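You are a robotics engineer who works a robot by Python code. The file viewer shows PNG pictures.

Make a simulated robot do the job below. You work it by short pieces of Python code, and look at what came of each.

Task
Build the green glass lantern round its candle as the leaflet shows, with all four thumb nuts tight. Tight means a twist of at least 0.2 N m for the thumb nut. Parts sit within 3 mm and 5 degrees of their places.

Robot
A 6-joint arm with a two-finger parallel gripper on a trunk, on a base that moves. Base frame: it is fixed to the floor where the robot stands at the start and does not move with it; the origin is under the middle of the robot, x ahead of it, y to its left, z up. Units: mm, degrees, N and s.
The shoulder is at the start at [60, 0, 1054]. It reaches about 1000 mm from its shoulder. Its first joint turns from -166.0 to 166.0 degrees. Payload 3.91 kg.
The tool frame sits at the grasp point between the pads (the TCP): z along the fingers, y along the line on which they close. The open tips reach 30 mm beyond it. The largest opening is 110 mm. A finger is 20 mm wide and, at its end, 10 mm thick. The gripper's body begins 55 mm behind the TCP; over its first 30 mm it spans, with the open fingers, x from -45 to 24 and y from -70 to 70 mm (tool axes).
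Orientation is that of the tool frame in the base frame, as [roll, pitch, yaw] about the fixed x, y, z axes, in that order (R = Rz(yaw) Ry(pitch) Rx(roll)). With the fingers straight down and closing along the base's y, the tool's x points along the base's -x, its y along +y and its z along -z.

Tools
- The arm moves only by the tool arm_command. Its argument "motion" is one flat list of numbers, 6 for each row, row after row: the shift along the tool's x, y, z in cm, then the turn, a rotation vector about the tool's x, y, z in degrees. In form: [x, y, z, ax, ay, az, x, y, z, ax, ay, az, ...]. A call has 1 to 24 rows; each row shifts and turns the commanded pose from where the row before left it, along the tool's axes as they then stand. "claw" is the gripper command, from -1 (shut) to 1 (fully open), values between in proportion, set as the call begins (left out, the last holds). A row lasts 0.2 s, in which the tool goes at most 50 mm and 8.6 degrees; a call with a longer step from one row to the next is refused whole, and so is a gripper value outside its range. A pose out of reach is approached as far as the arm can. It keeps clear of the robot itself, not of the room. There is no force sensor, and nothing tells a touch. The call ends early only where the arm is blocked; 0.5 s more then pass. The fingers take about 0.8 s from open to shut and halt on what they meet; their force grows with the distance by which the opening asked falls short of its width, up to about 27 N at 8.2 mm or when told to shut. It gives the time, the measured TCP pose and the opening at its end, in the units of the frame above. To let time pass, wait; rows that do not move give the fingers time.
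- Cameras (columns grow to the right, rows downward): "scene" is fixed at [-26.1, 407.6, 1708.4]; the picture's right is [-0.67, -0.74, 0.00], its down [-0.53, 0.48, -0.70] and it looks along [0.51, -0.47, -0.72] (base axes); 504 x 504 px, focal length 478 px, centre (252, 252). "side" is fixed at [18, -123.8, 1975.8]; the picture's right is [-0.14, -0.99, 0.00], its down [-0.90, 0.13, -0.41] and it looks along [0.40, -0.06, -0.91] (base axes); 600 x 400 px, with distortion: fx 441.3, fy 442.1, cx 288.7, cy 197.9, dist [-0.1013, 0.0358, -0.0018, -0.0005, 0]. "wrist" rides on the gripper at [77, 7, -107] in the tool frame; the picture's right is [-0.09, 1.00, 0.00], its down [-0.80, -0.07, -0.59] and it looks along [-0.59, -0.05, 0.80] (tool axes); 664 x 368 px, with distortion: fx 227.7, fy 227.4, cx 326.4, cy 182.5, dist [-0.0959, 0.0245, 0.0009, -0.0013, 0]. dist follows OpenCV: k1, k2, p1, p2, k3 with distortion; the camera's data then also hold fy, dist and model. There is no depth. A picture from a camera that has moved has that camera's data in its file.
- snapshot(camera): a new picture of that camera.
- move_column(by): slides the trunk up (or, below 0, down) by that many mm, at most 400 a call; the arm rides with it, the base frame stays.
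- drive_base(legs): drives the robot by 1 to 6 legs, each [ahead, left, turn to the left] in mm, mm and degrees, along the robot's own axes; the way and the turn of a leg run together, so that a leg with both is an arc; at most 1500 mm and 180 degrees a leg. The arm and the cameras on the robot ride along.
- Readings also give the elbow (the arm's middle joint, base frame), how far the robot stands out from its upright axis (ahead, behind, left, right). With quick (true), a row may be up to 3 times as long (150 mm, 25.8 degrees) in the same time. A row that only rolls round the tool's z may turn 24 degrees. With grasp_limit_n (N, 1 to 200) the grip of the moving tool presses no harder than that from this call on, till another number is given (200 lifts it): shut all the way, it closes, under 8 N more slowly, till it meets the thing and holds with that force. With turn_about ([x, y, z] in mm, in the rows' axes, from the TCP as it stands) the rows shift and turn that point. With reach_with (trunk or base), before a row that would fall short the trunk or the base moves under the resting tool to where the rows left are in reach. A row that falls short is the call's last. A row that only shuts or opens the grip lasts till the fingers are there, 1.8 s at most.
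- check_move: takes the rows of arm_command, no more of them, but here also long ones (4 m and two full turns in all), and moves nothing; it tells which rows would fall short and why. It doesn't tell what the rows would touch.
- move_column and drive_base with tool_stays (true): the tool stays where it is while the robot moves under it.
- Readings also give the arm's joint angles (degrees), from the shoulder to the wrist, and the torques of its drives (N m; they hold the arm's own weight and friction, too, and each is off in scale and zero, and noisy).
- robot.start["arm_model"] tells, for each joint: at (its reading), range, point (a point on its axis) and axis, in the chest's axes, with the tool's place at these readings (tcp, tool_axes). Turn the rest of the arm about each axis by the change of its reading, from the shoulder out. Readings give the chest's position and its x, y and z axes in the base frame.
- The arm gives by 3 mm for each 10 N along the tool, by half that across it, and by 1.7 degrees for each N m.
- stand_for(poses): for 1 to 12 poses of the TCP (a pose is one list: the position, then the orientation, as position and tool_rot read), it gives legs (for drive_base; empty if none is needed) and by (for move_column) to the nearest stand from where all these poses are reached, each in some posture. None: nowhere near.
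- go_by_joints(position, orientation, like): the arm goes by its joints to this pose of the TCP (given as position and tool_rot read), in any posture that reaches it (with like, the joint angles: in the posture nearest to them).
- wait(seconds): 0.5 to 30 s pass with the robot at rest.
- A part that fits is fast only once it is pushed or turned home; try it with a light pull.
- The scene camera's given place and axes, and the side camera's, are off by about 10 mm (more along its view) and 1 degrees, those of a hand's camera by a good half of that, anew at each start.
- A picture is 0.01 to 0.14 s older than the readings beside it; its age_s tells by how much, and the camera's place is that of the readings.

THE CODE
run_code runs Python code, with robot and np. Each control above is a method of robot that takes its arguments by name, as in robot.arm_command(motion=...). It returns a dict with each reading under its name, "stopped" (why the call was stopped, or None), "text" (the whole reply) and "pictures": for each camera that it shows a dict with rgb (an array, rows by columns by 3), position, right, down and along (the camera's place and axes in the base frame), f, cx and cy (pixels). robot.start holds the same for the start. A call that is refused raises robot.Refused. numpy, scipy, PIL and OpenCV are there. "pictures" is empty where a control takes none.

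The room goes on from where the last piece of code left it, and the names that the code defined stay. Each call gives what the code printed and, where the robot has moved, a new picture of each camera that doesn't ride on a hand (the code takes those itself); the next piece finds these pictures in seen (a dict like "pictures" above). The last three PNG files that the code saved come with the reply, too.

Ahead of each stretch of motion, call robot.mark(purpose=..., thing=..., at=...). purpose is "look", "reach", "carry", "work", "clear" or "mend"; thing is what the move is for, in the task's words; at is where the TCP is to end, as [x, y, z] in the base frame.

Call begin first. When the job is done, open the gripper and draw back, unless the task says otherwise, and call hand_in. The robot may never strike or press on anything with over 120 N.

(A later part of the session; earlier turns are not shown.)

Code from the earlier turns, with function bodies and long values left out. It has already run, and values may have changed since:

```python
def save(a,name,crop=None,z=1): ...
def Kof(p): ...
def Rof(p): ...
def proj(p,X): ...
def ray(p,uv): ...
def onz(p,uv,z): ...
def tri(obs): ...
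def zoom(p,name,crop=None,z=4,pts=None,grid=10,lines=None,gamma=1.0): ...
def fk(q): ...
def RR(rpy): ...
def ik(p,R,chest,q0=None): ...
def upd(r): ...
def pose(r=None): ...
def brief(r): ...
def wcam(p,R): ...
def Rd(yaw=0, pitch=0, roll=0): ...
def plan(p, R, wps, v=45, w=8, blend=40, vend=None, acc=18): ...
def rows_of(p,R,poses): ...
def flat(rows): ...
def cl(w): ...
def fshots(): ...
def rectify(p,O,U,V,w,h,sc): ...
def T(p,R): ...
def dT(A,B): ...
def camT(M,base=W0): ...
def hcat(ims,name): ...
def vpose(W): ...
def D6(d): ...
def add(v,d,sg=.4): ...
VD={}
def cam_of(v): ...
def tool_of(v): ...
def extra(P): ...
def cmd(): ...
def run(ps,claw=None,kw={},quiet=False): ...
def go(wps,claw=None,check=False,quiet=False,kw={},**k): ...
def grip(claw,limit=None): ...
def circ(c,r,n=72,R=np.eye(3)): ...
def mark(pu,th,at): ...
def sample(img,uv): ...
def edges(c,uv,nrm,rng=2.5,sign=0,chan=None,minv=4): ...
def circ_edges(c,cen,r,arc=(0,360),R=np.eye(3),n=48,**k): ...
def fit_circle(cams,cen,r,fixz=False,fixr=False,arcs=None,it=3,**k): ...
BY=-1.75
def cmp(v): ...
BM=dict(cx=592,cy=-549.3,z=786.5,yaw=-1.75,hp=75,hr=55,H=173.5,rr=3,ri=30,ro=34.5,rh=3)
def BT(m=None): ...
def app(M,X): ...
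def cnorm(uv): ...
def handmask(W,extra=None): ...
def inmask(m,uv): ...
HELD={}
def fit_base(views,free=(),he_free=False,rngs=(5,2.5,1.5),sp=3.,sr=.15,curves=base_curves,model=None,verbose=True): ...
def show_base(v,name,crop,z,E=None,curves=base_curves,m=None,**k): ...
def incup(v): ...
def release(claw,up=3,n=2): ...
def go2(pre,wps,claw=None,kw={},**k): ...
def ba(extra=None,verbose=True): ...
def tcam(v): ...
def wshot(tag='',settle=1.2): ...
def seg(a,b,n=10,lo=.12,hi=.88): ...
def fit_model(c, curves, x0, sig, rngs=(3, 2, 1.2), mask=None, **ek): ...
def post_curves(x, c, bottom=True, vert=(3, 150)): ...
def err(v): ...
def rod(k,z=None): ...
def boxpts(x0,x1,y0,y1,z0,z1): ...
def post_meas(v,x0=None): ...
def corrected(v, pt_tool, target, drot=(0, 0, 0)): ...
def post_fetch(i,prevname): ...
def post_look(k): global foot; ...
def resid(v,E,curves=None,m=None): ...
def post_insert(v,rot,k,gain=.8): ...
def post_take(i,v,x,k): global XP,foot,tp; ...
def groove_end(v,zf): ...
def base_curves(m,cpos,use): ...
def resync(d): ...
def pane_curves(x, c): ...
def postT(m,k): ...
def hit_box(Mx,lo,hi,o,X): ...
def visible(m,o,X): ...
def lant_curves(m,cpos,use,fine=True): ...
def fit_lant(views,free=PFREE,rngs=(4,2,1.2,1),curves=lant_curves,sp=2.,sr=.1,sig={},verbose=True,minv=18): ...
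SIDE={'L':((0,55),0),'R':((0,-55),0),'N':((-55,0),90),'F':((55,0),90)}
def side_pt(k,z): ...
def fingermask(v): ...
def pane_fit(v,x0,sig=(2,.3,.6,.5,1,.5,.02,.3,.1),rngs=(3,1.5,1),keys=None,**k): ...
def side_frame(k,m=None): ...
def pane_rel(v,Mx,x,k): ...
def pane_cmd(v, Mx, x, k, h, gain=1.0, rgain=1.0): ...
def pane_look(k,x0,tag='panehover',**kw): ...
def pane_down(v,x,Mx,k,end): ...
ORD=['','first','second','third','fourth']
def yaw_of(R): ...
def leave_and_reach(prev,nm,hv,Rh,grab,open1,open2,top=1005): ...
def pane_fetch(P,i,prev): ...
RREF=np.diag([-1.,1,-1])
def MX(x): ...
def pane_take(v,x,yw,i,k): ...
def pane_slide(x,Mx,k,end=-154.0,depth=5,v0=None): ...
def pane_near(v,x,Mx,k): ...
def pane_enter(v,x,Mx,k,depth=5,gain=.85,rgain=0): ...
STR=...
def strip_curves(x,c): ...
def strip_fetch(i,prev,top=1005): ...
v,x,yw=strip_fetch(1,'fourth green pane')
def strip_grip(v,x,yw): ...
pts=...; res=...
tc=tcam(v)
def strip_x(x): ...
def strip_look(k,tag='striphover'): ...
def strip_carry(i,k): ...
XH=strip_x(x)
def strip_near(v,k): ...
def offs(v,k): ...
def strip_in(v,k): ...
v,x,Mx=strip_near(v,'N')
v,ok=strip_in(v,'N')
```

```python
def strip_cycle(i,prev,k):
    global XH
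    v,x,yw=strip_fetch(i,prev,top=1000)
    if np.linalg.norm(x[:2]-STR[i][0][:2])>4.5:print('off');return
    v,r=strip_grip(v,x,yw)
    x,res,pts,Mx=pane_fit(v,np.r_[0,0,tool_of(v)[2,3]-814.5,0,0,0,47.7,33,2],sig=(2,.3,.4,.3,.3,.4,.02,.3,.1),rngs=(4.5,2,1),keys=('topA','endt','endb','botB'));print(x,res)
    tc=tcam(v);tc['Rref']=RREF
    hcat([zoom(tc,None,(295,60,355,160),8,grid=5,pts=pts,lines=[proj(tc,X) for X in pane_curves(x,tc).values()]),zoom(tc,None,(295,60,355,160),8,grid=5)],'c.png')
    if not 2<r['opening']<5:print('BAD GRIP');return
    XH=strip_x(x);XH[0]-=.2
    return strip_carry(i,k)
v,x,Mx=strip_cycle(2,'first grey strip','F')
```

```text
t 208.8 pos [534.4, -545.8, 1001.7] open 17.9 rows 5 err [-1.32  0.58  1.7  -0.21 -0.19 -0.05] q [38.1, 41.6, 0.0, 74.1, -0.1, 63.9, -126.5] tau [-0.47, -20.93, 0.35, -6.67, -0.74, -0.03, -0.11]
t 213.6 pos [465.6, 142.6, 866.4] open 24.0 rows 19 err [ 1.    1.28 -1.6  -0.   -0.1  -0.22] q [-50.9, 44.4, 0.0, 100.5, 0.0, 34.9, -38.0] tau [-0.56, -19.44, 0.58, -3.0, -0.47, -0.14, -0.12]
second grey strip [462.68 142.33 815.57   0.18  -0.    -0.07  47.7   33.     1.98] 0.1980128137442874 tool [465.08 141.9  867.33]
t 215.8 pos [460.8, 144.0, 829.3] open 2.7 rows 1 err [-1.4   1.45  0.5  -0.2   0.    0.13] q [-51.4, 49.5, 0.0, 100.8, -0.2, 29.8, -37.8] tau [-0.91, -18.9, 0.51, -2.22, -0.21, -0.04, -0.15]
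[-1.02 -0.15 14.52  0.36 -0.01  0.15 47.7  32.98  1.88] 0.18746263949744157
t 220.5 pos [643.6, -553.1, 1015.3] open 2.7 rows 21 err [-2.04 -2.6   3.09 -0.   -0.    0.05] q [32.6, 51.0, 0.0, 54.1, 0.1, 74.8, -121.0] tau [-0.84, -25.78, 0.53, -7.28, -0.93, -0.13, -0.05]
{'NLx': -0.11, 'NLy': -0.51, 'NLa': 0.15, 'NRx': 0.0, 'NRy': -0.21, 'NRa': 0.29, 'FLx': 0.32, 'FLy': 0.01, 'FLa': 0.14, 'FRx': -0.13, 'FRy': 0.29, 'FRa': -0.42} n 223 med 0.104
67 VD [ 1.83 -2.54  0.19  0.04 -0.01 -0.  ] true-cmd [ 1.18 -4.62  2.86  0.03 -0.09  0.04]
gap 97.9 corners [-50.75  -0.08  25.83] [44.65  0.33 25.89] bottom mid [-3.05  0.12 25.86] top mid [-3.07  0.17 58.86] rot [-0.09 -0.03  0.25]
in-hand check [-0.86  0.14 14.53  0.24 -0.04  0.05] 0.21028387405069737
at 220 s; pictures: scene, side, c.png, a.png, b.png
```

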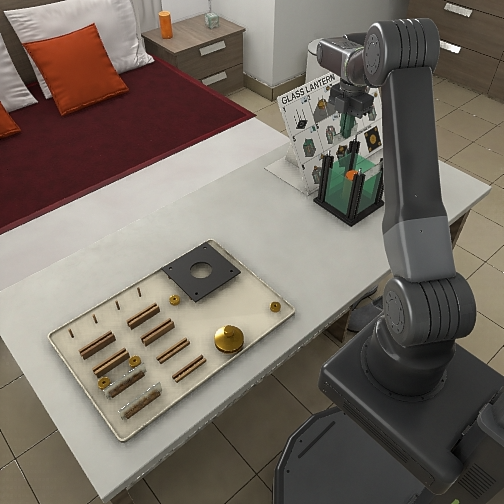

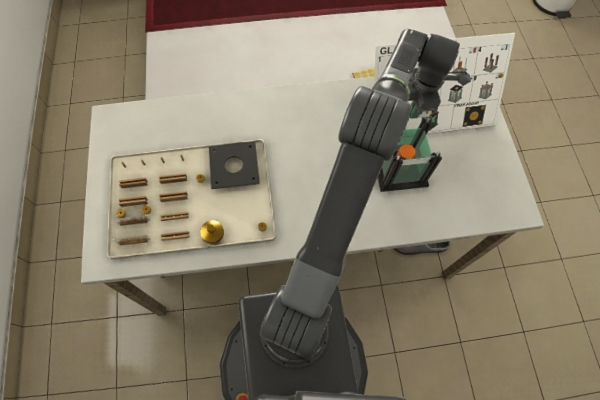

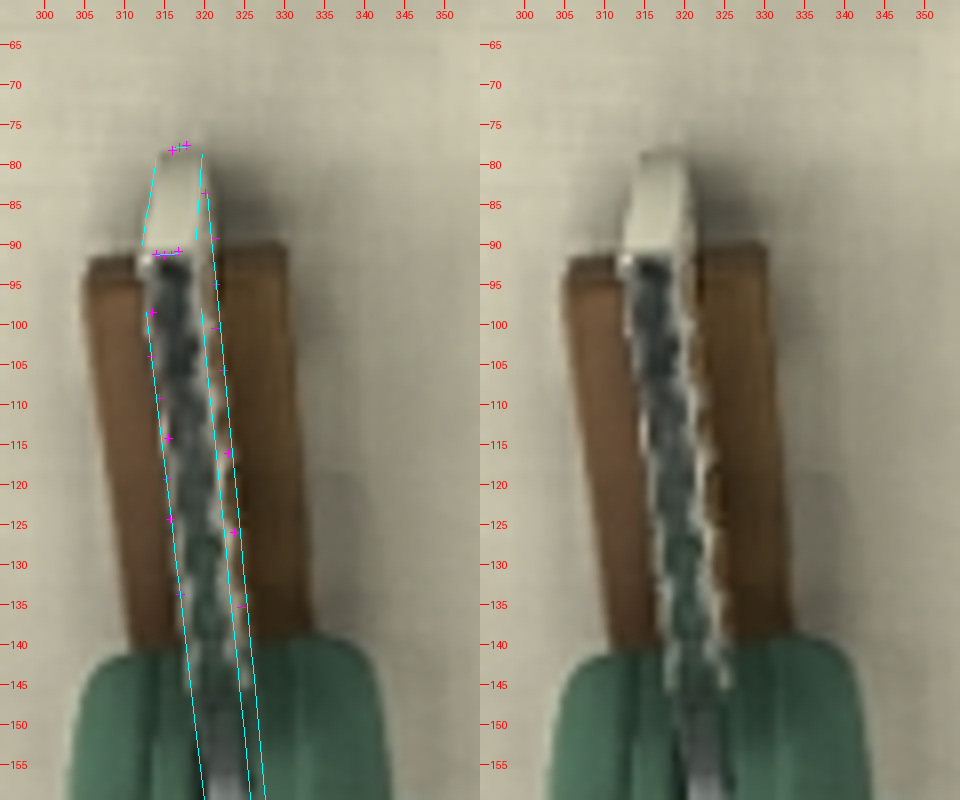

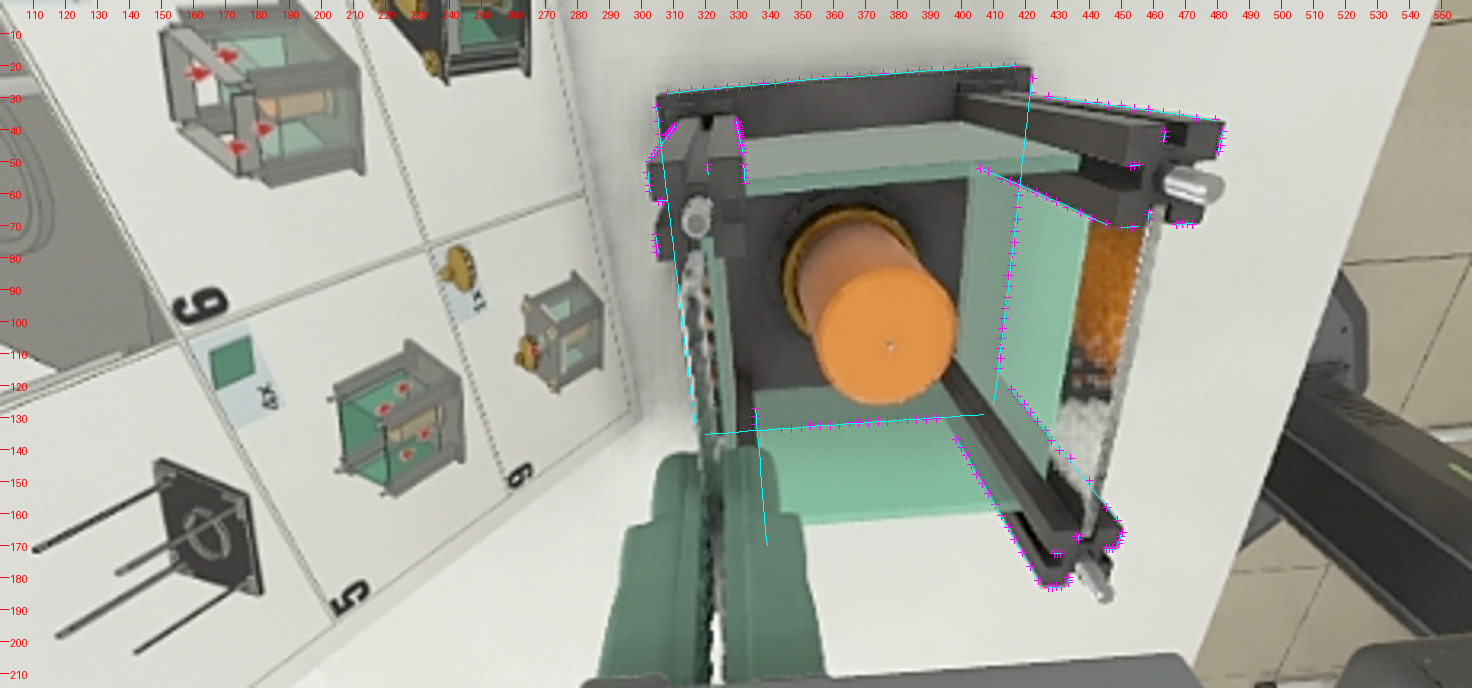

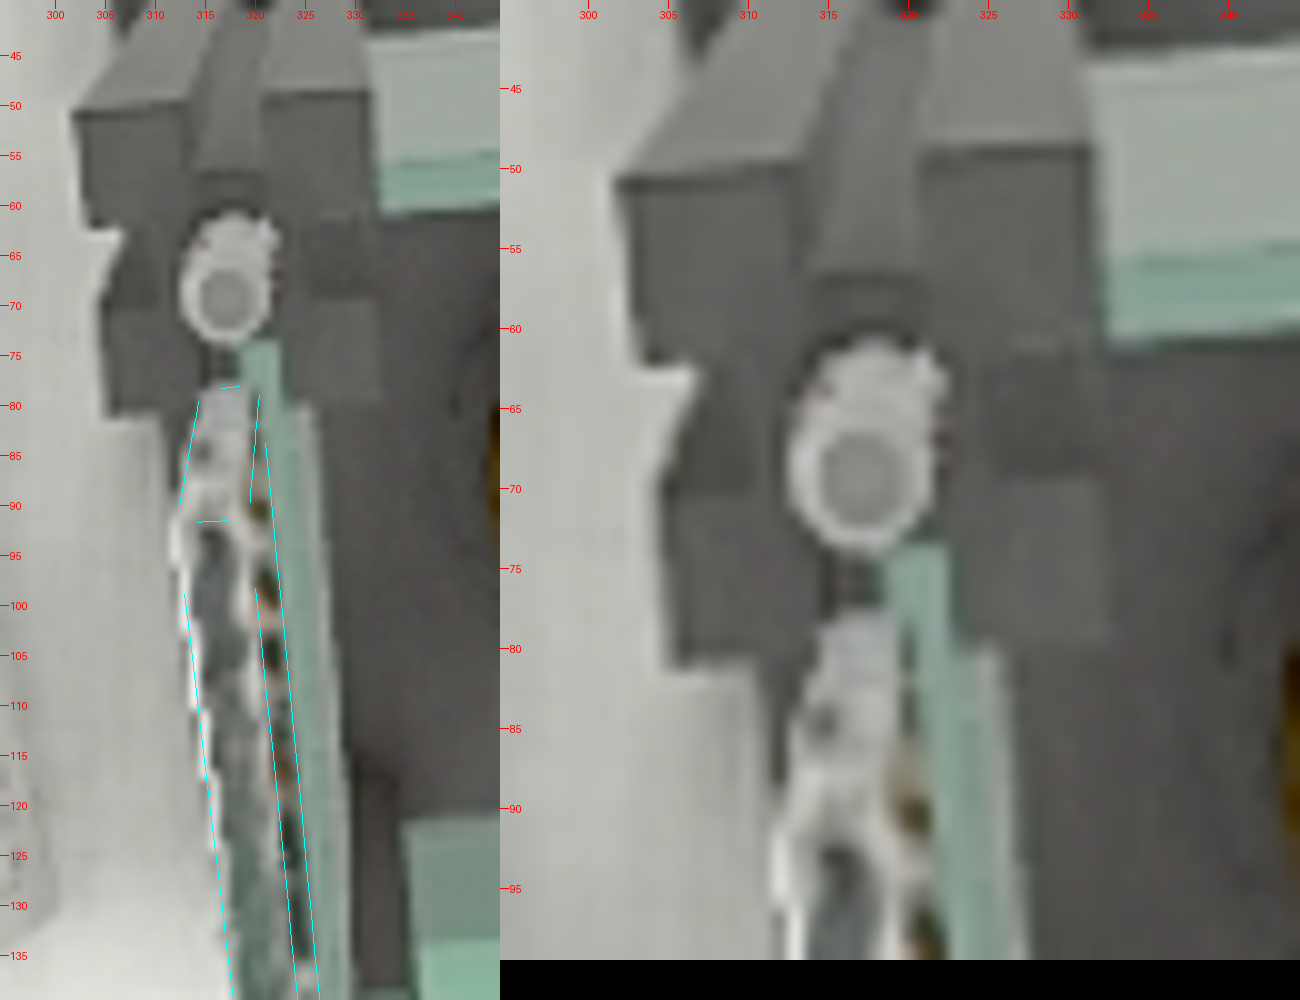

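```python
XH[0]=-1.0
def strip_near(v,k,gain=.65):
    x=XH;Mx=MX(x);p,R=pane_cmd(v,Mx,x,k,3,gain,0)
    go([(p+[0,0,17],R,4),(p,None)],v=9)
    return strip_look(k)
v,x,Mx=strip_near(v,'F')
v,ok=strip_in(v,'F');print(ok)
```

```text
t 221.7 pos [644.8, -551.0, 991.7] open 2.7 rows 3 err [-0.99 -2.62  2.35 -0.   -0.    0.05] q [32.4, 52.3, 0.0, 55.7, 0.1, 71.9, -120.8] tau [-0.6, -25.32, 0.41, -7.38, -0.89, -0.02, -0.1]
{'NLx': -0.0, 'NLy': -0.54, 'NLa': 0.1, 'NRx': 0.17, 'NRy': -0.28, 'NRa': 0.26, 'FLx': -0.0, 'FLy': 0.0, 'FLa': 0.0, 'FRx': 0.01, 'FRy': 0.35, 'FRa': -0.65} n 225 med 0.104
68 VD [ 1.42 -2.39 -0.53  0.02  0.02  0.03] true-cmd [ 1.83 -4.02  2.1   0.04 -0.09  0.  ]
gap 97.8 corners [-48.24  -0.58   2.2 ] [47.16 -0.76  2.27] bottom mid [-0.54 -0.67  2.24] top mid [-0.56 -0.62 35.24] rot [-0.09 -0.04 -0.11]
in-hand check [-1.49 -0.08 14.52 -0.09  0.1  -0.02] 0.20299177824219028
t 223.0 pos [643.0, -547.8, 984.8] open 2.7 rows 2 err [-2.33  0.19  2.19 -0.1   0.    0.05] q [32.2, 52.4, 0.0, 56.7, 0.0, 70.7, -120.6] tau [-1.61, -25.65, 0.3, -6.67, -0.71, 0.06, -0.03]
dtau [-1.01 -0.33 -0.11  0.71  0.18  0.08  0.07]
t 224.1 pos [644.3, -549.4, 952.9] open 2.7 rows 4 err [-1.03 -1.41  0.99  0.1  -0.1  -0.05] q [32.2, 54.4, 0.0, 58.3, 0.0, 67.1, -120.5] tau [-1.53, -24.56, 0.46, -5.54, -0.55, 0.26, -0.06]
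{'NLx': -0.22, 'NLy': -0.22, 'NLa': -0.02, 'NRx': 0.15, 'NRy': -0.36, 'NRa': 0.63, 'FLx': 0.0, 'FLy': -0.0, 'FLa': 0.0, 'FRx': -0.16, 'FRy': 0.23, 'FRa': -0.81} n 192 med 0.103
69 VD [ 2.15 -1.97 -0.85 -0.02  0.08 -0.03] true-cmd [ 1.22 -2.76  1.8  -0.07 -0.07 -0.01]
gap 97.9 corners [-46.66   0.41 -35.45] [ 48.74   0.35 -35.55] bottom mid [  1.04   0.38 -35.5 ] top mid [ 1.08  0.43 -2.5 ] rot [-0.07  0.06 -0.04]
in-hand check [-0.84 -0.07 14.52 -0.07  0.03  0.02] 0.18008875751901587
True
at 224 s; pictures: scene, side, a.png, b.png
```

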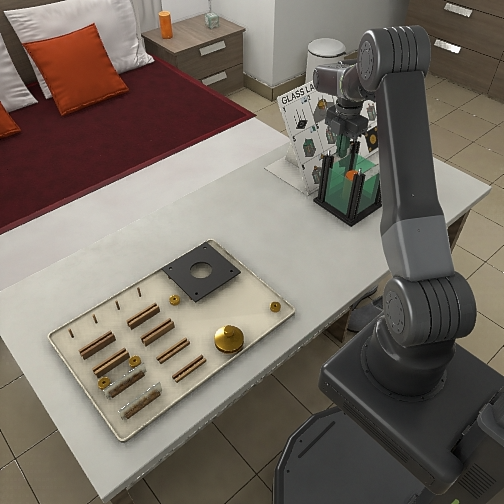

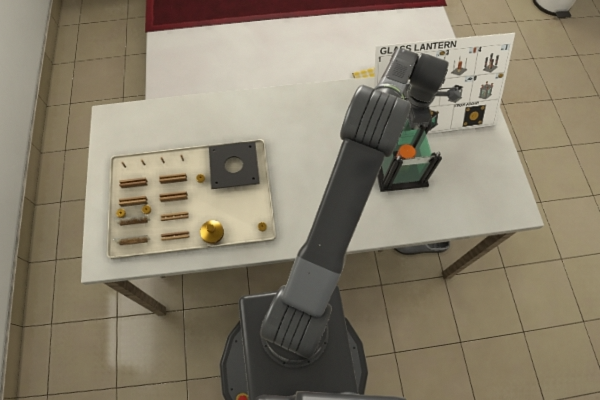

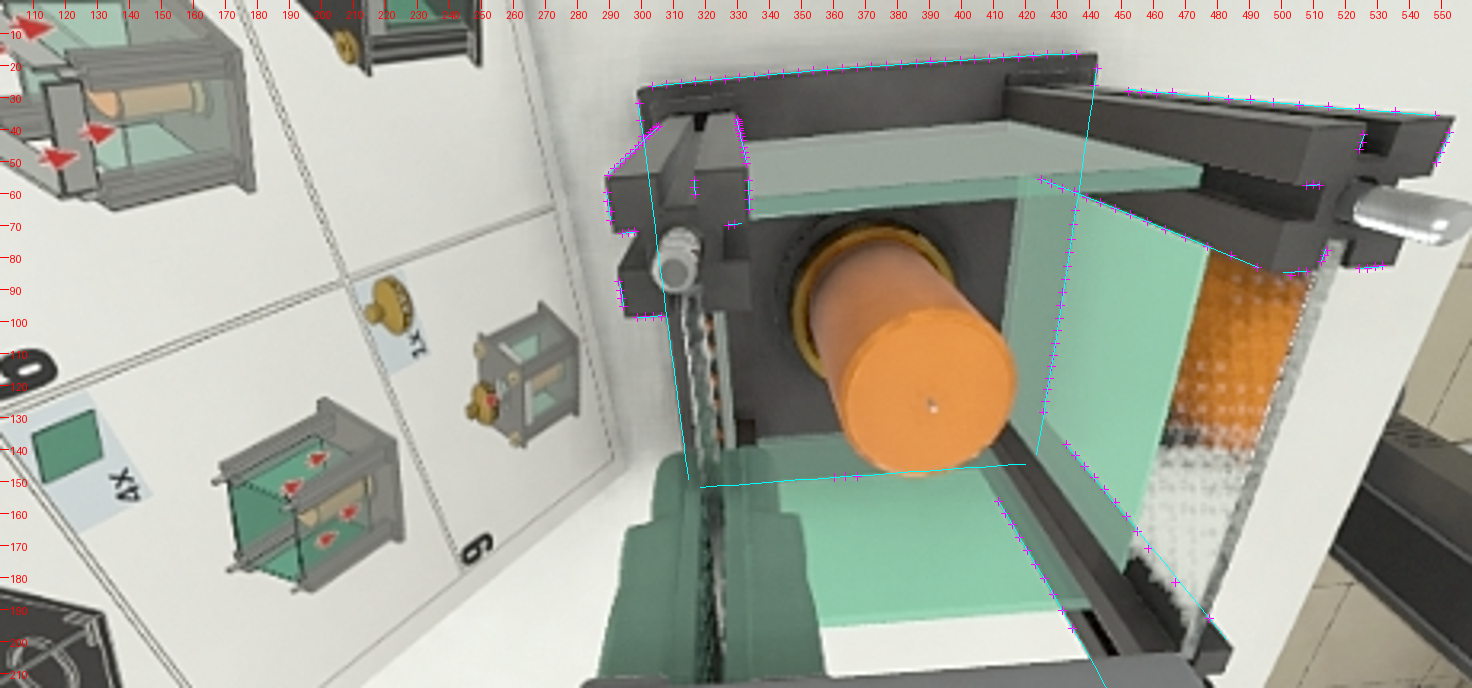

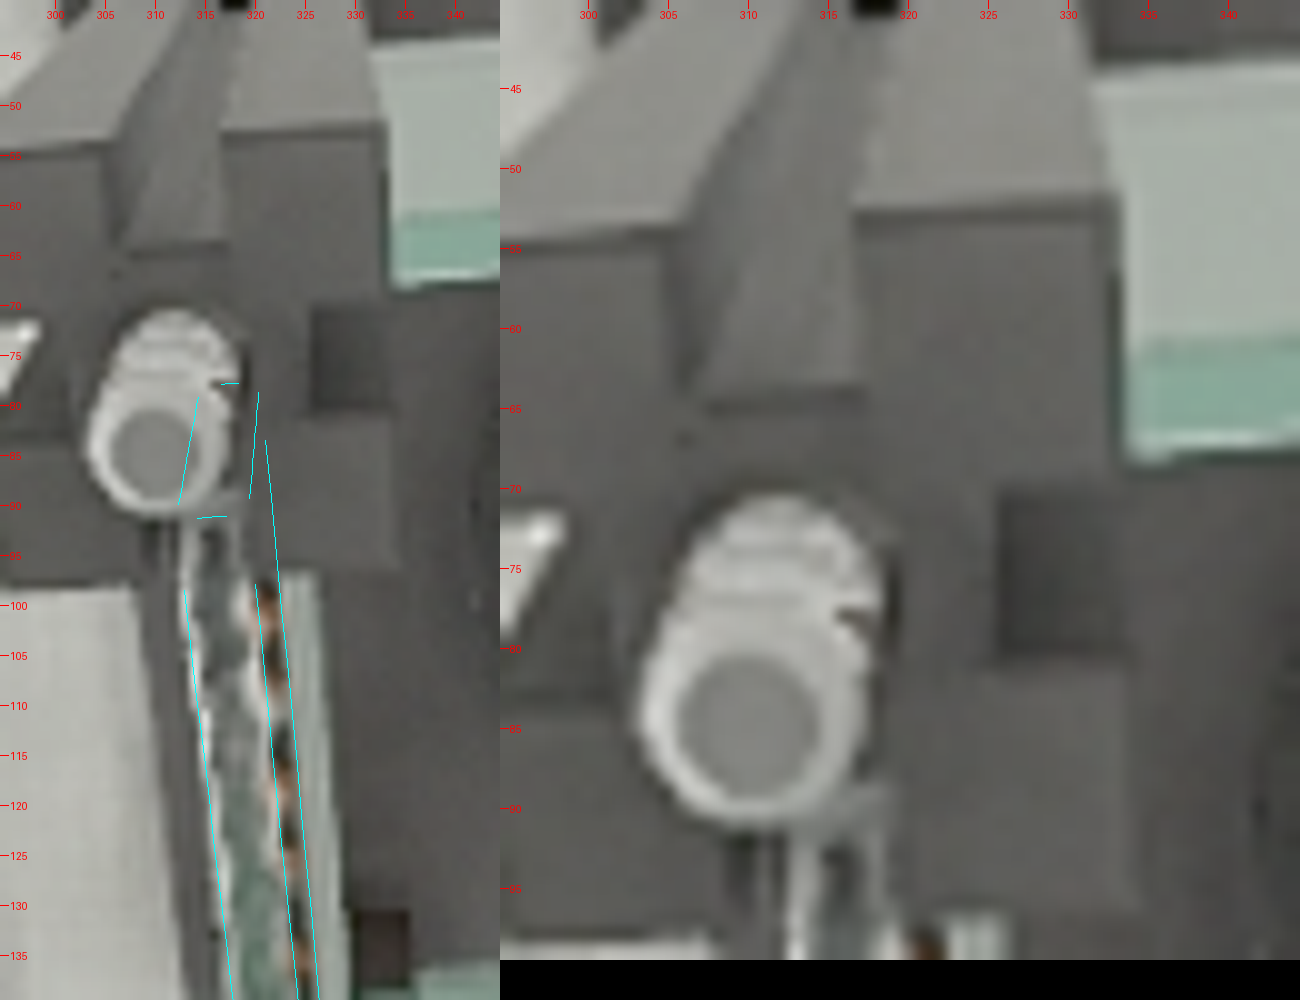

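```python
resync(np.array([-.5,-.5,1.,0,-.05,0]))
v,x,Mx=strip_cycle(3,'second grey strip','R')
```

```text
t 225.6 pos [641.6, -548.4, 999.8] open 18.1 rows 5 err [-3.23  0.09 -0.2   0.1  -0.05 -0.05] q [32.2, 51.3, 0.0, 56.2, 0.0, 72.3, -120.6] tau [-0.72, -24.61, 0.35, -7.37, -0.87, -0.01, -0.06]
t 231.0 pos [526.9, 259.5, 866.7] open 23.9 rows 21 err [-0.39 -1.21 -1.3  -0.3   0.   -0.18] q [-53.7, 54.3, 0.0, 76.4, -0.2, 49.4, -35.9] tau [-0.37, -24.22, 0.45, -4.84, -0.7, -0.12, -0.15]
third grey strip [524.26 263.86 813.98  -0.02   0.    -0.89  47.7   33.     1.97] 0.19437643017076228 tool [527.29 260.26 867.35]
t 233.5 pos [523.7, 265.5, 828.1] open 2.8 rows 1 err [-0.56  0.4  -0.7  -0.   -0.    0.04] q [-54.2, 58.5, 0.0, 75.9, -0.1, 45.5, -35.0] tau [-0.3, -23.6, 0.51, -4.17, -0.62, 0.03, -0.06]
[ 2.5   0.27 13.59  0.31 -0.08  0.28 47.7  32.97  1.85] 0.13046283406770925
t 239.4 pos [590.9, -604.5, 1009.8] open 2.8 rows 24 err [-2.02 -0.16 -1.47 -0.1   0.    0.05] q [39.0, 50.7, 0.0, 55.5, -0.1, 73.7, -37.3] tau [-1.05, -25.35, 0.45, -7.22, -0.9, 0.03, -0.09]
{'NLx': -0.15, 'NLy': -0.44, 'NLa': 0.06, 'NRx': -0.04, 'NRy': -0.18, 'NRa': -0.15, 'FLx': -0.13, 'FLy': 0.3, 'FLa': -0.03, 'FRx': -0.01, 'FRy': 0.29, 'FRa': -0.12} n 240 med 0.101
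72 VD [-1.16 -0.61  0.24  0.02  0.04  0.03] true-cmd [ 0.37 -0.34 -1.04 -0.11  0.09 -0.  ]
gap 98.2 corners [-47.04  -0.11  22.  ] [48.36 -0.72 21.93] bottom mid [ 0.66 -0.42 21.96] top mid [ 0.69 -0.35 54.96] rot [-0.11  0.05 -0.36]
in-hand check [ 3.15  0.23 13.59  0.25  0.09 -0.36] 0.1973284216815766
at 239 s; pictures: scene, side, c.png, a.png, b.png
```

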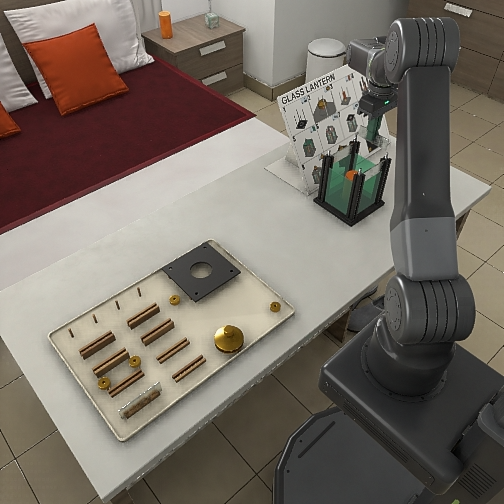

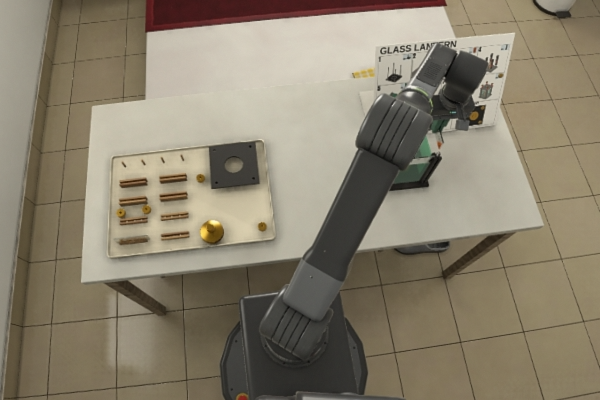

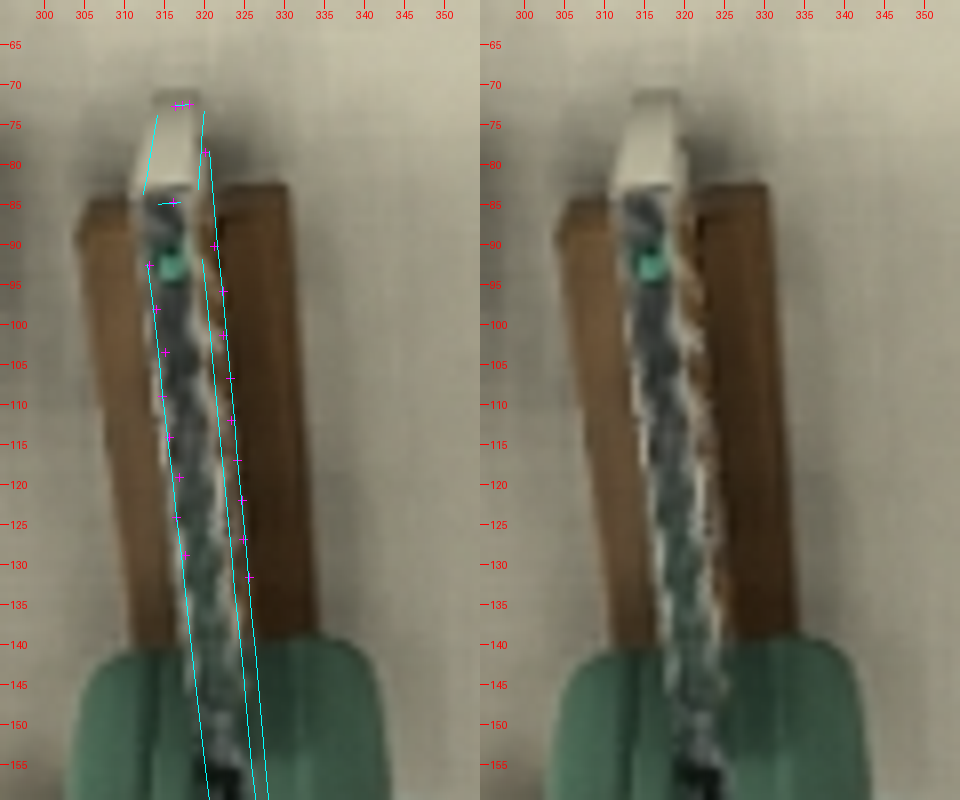

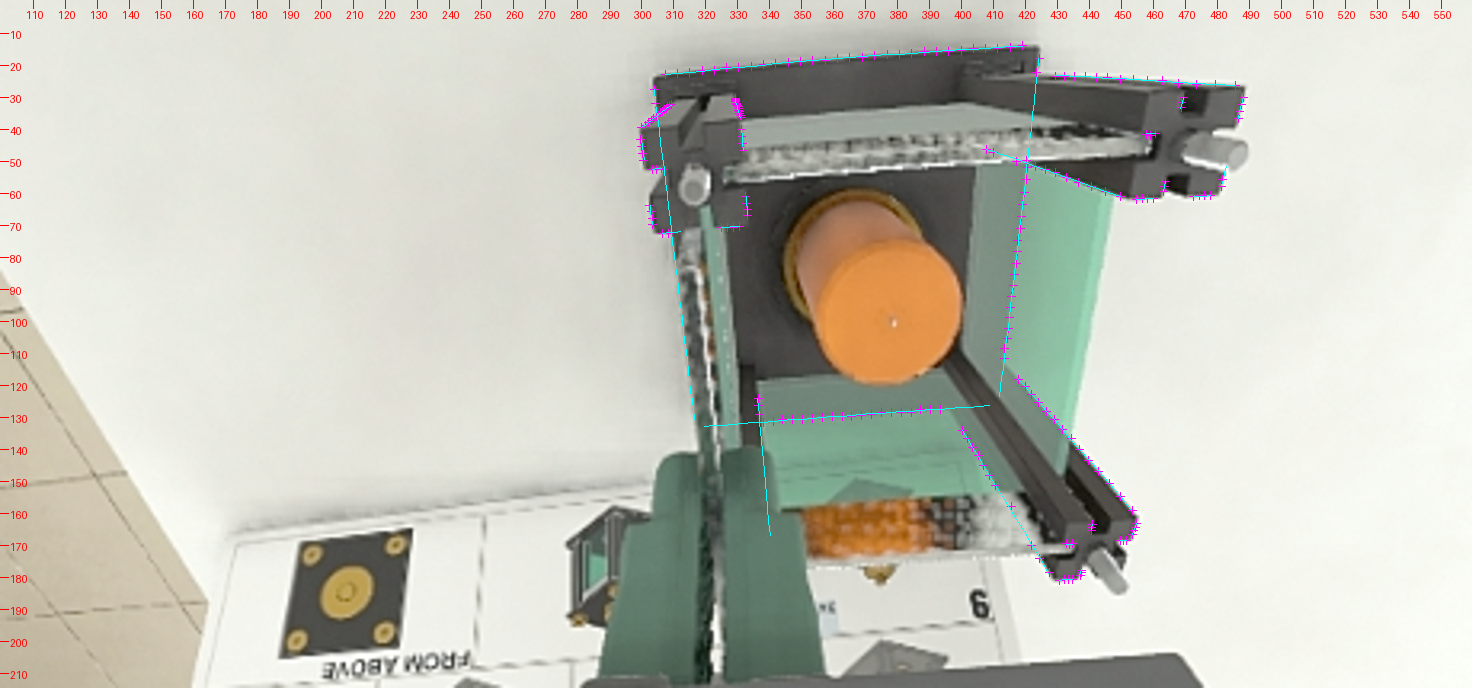

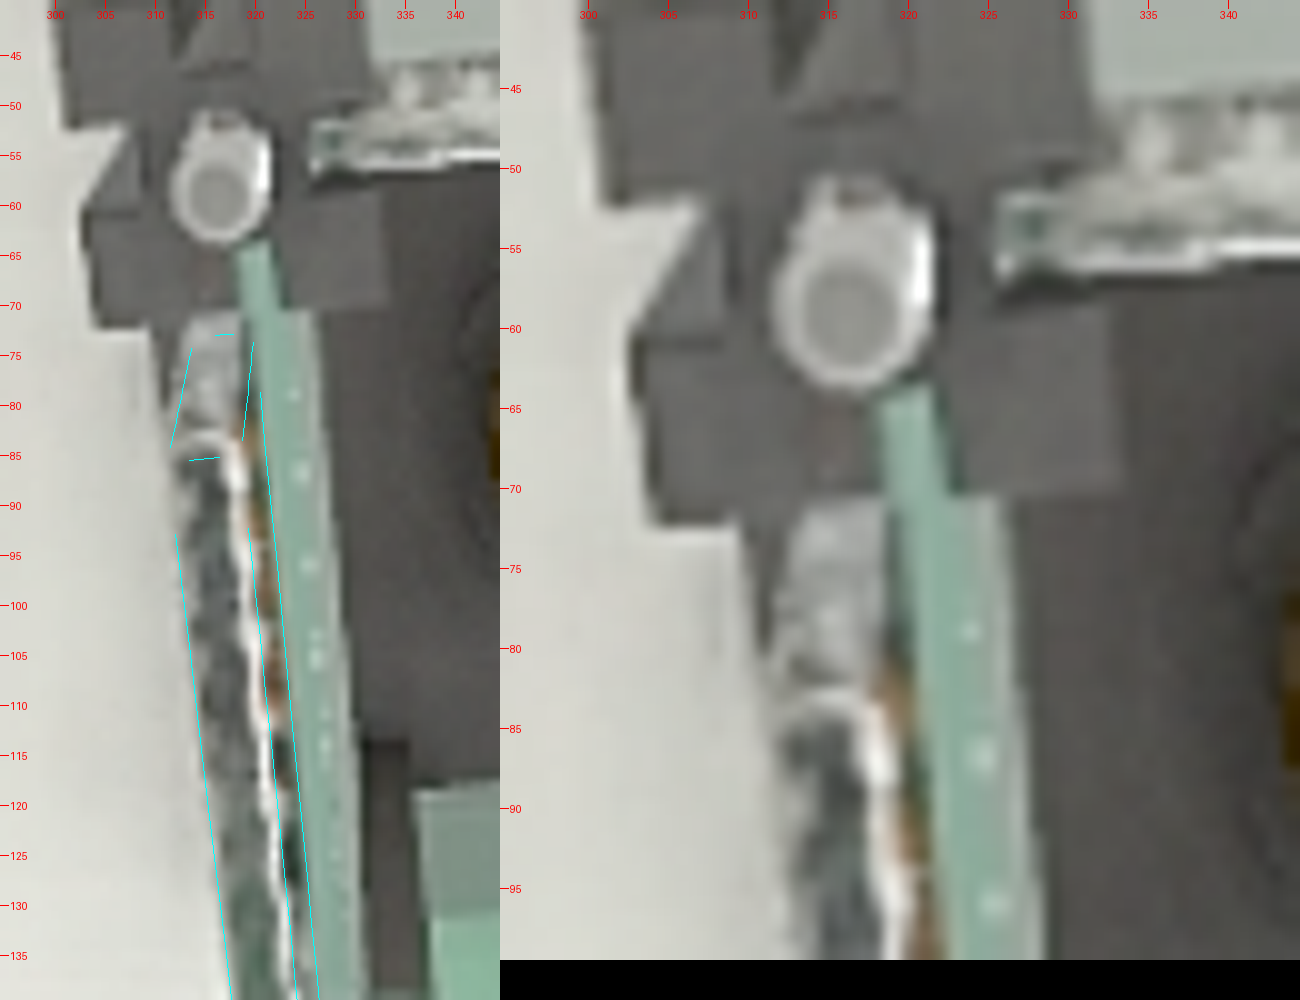

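```python
tc=tcam(v);a=onz(tc,(315,82.7),XH[2])[0];b=onz(tc,(316.2,70.7),XH[2]+33)[0];print(a,b)
XH[0]=(a[0]+b[0])/2-47.7;XH[4]=0;print(XH);pane_rel(v,MX(XH),XH,'R')
v,x,Mx=strip_near(v,'R',.8)
```

```text
[51.39  0.29 13.59] [51.43 -0.21 46.59]
[ 3.71  0.05 13.59  0.    0.    0.05 47.7  33.    1.97]
gap 98.2 corners [-48.47  -0.11  22.03] [46.92 -0.71 21.9 ] bottom mid [-0.78 -0.41 21.97] top mid [-0.73 -0.35 54.96] rot [-0.11  0.08 -0.36]
t 240.4 pos [592.1, -604.5, 992.7] open 2.8 rows 3 err [-1.45 -0.47  0.4   0.   -0.    0.05] q [38.9, 51.9, 0.0, 56.6, -0.1, 71.5, -37.3] tau [-0.45, -25.42, 0.55, -7.46, -0.87, -0.04, -0.12]
{'NLx': -0.1, 'NLy': -0.4, 'NLa': 0.03, 'NRx': -0.1, 'NRy': -0.15, 'NRa': 0.22, 'FLx': -0.21, 'FLy': 0.32, 'FLa': 0.01, 'FRx': -0.0, 'FRy': 0.2, 'FRa': -0.08} n 232 med 0.102
73 VD [-1.25 -0.02  0.34  0.05  0.05  0.04] true-cmd [ 0.59 -0.12 -0.49 -0.08  0.12  0.02]
gap 98.2 corners [-47.64   0.37   3.65] [47.76 -0.01  3.46] bottom mid [0.06 0.18 3.55] top mid [ 0.13  0.23 36.55] rot [-0.09  0.12 -0.23]
in-hand check [ 2.86 -0.05 13.58 -0.04 -0.08 -0.05] 0.13728400369219457
at 240 s; pictures: scene, side, a.png, b.png
```

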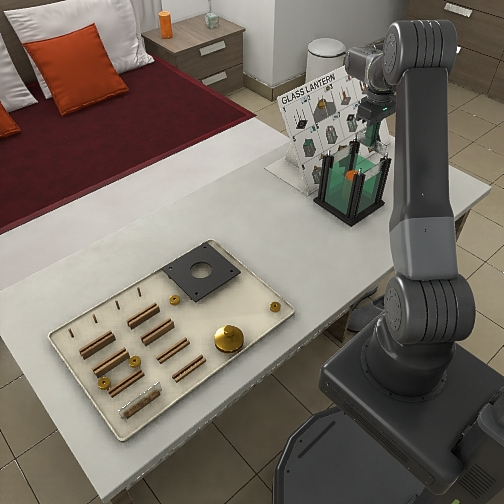

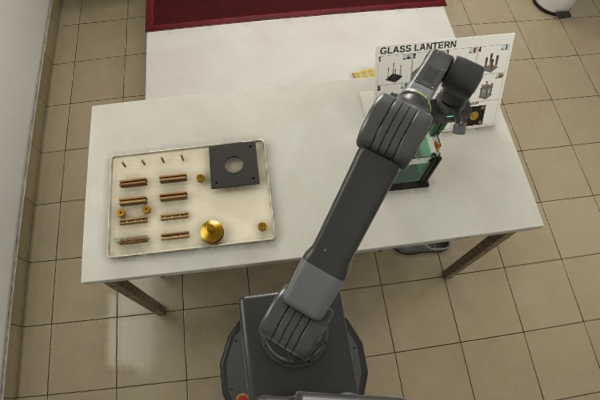

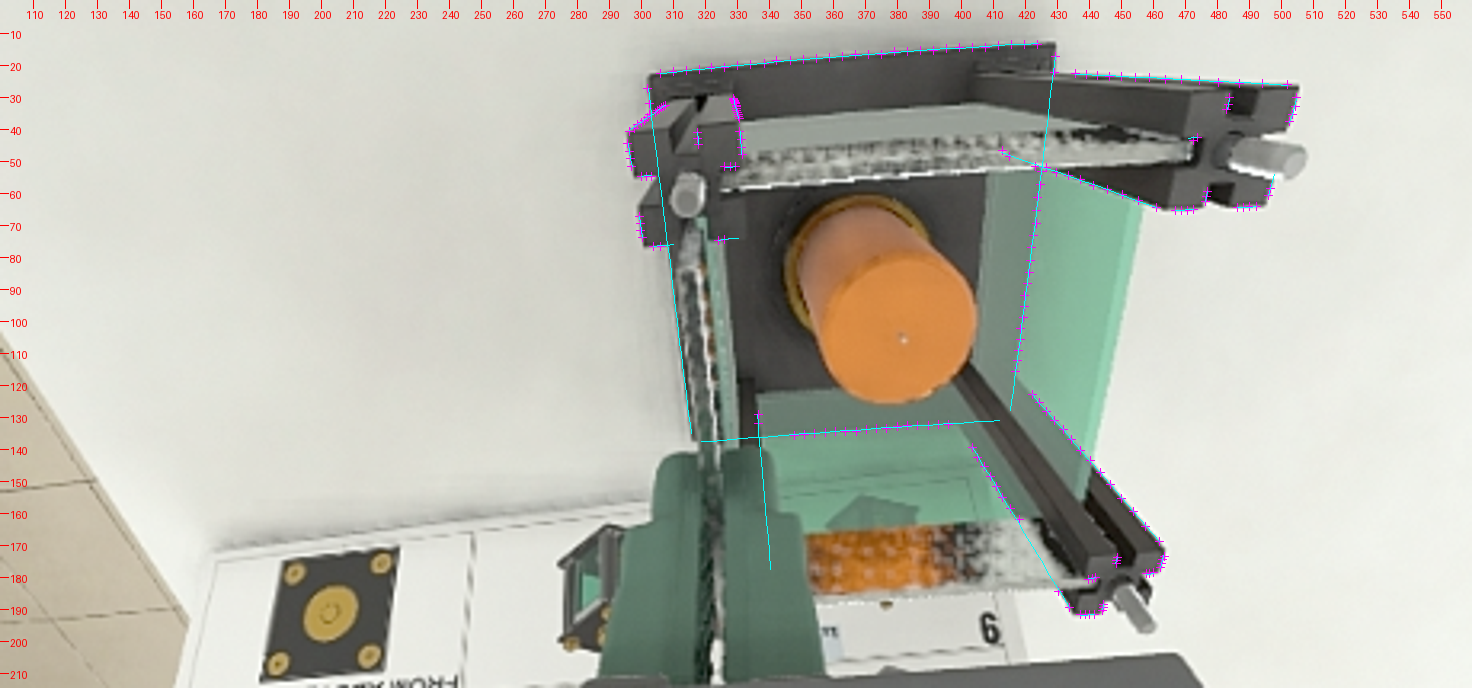

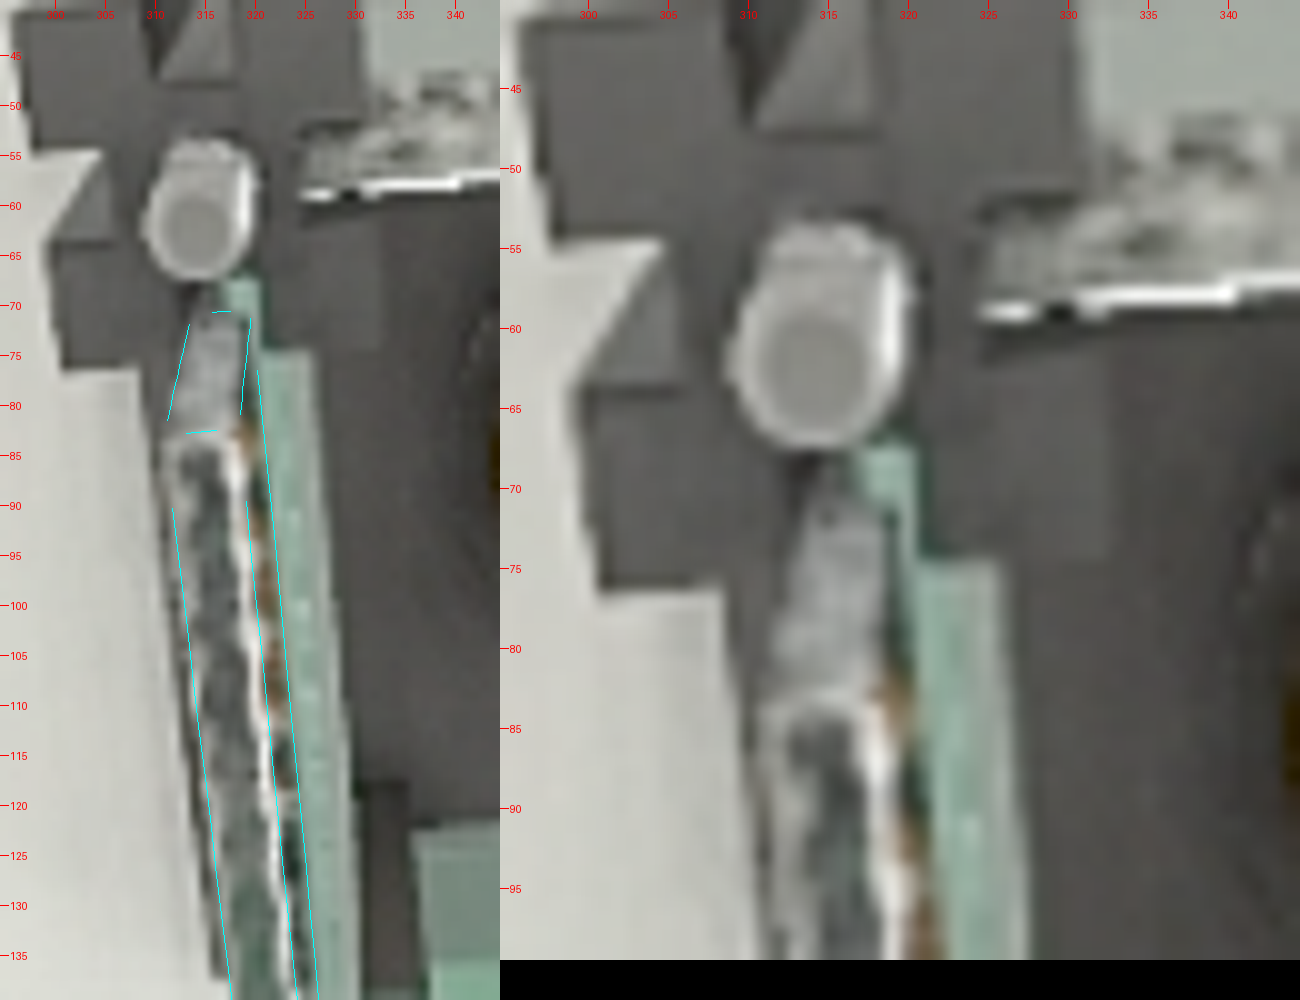

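```python
v,ok=strip_in(v,'R');print(ok)
```

```text
t 241.2 pos [593.7, -603.4, 984.7] open 2.8 rows 2 err [0.2  0.76 0.45 0.   0.1  0.05] q [38.9, 52.3, 0.0, 57.0, -0.1, 70.6, -37.3] tau [-0.8, -25.41, 0.35, -7.25, -0.88, -0.09, -0.09]
dtau [-0.35  0.01 -0.2   0.21 -0.01 -0.05  0.03]
t 242.5 pos [592.8, -604.8, 954.6] open 2.8 rows 4 err [-0.7  -0.64  1.05  0.   -0.    0.05] q [39.0, 54.3, 0.0, 58.5, -0.1, 67.1, -37.3] tau [-0.69, -25.26, 0.49, -7.41, -0.9, -0.06, -0.1]
{'NLx': -0.19, 'NLy': -0.43, 'NLa': -0.13, 'NRx': -0.02, 'NRy': -0.25, 'NRa': -0.05, 'FLx': -0.19, 'FLy': 0.29, 'FLa': 0.04, 'FRx': 0.0, 'FRy': -0.0, 'FRa': -0.0} n 193 med 0.102
74 VD [-0.09 -0.25  0.02  0.06  0.04  0.03] true-cmd [-0.23 -0.15  0.21 -0.08  0.1   0.03]
gap 98.2 corners [-48.53   0.32 -34.42] [ 46.87   0.02 -34.59] bottom mid [ -0.83   0.17 -34.51] top mid [-0.77  0.21 -1.51] rot [-0.08  0.1  -0.18]
in-hand check [ 3.   -0.13 13.58 -0.06  0.01  0.04] 0.2810127783750757
True
at 242 s; pictures: scene, side, a.png, b.png
```

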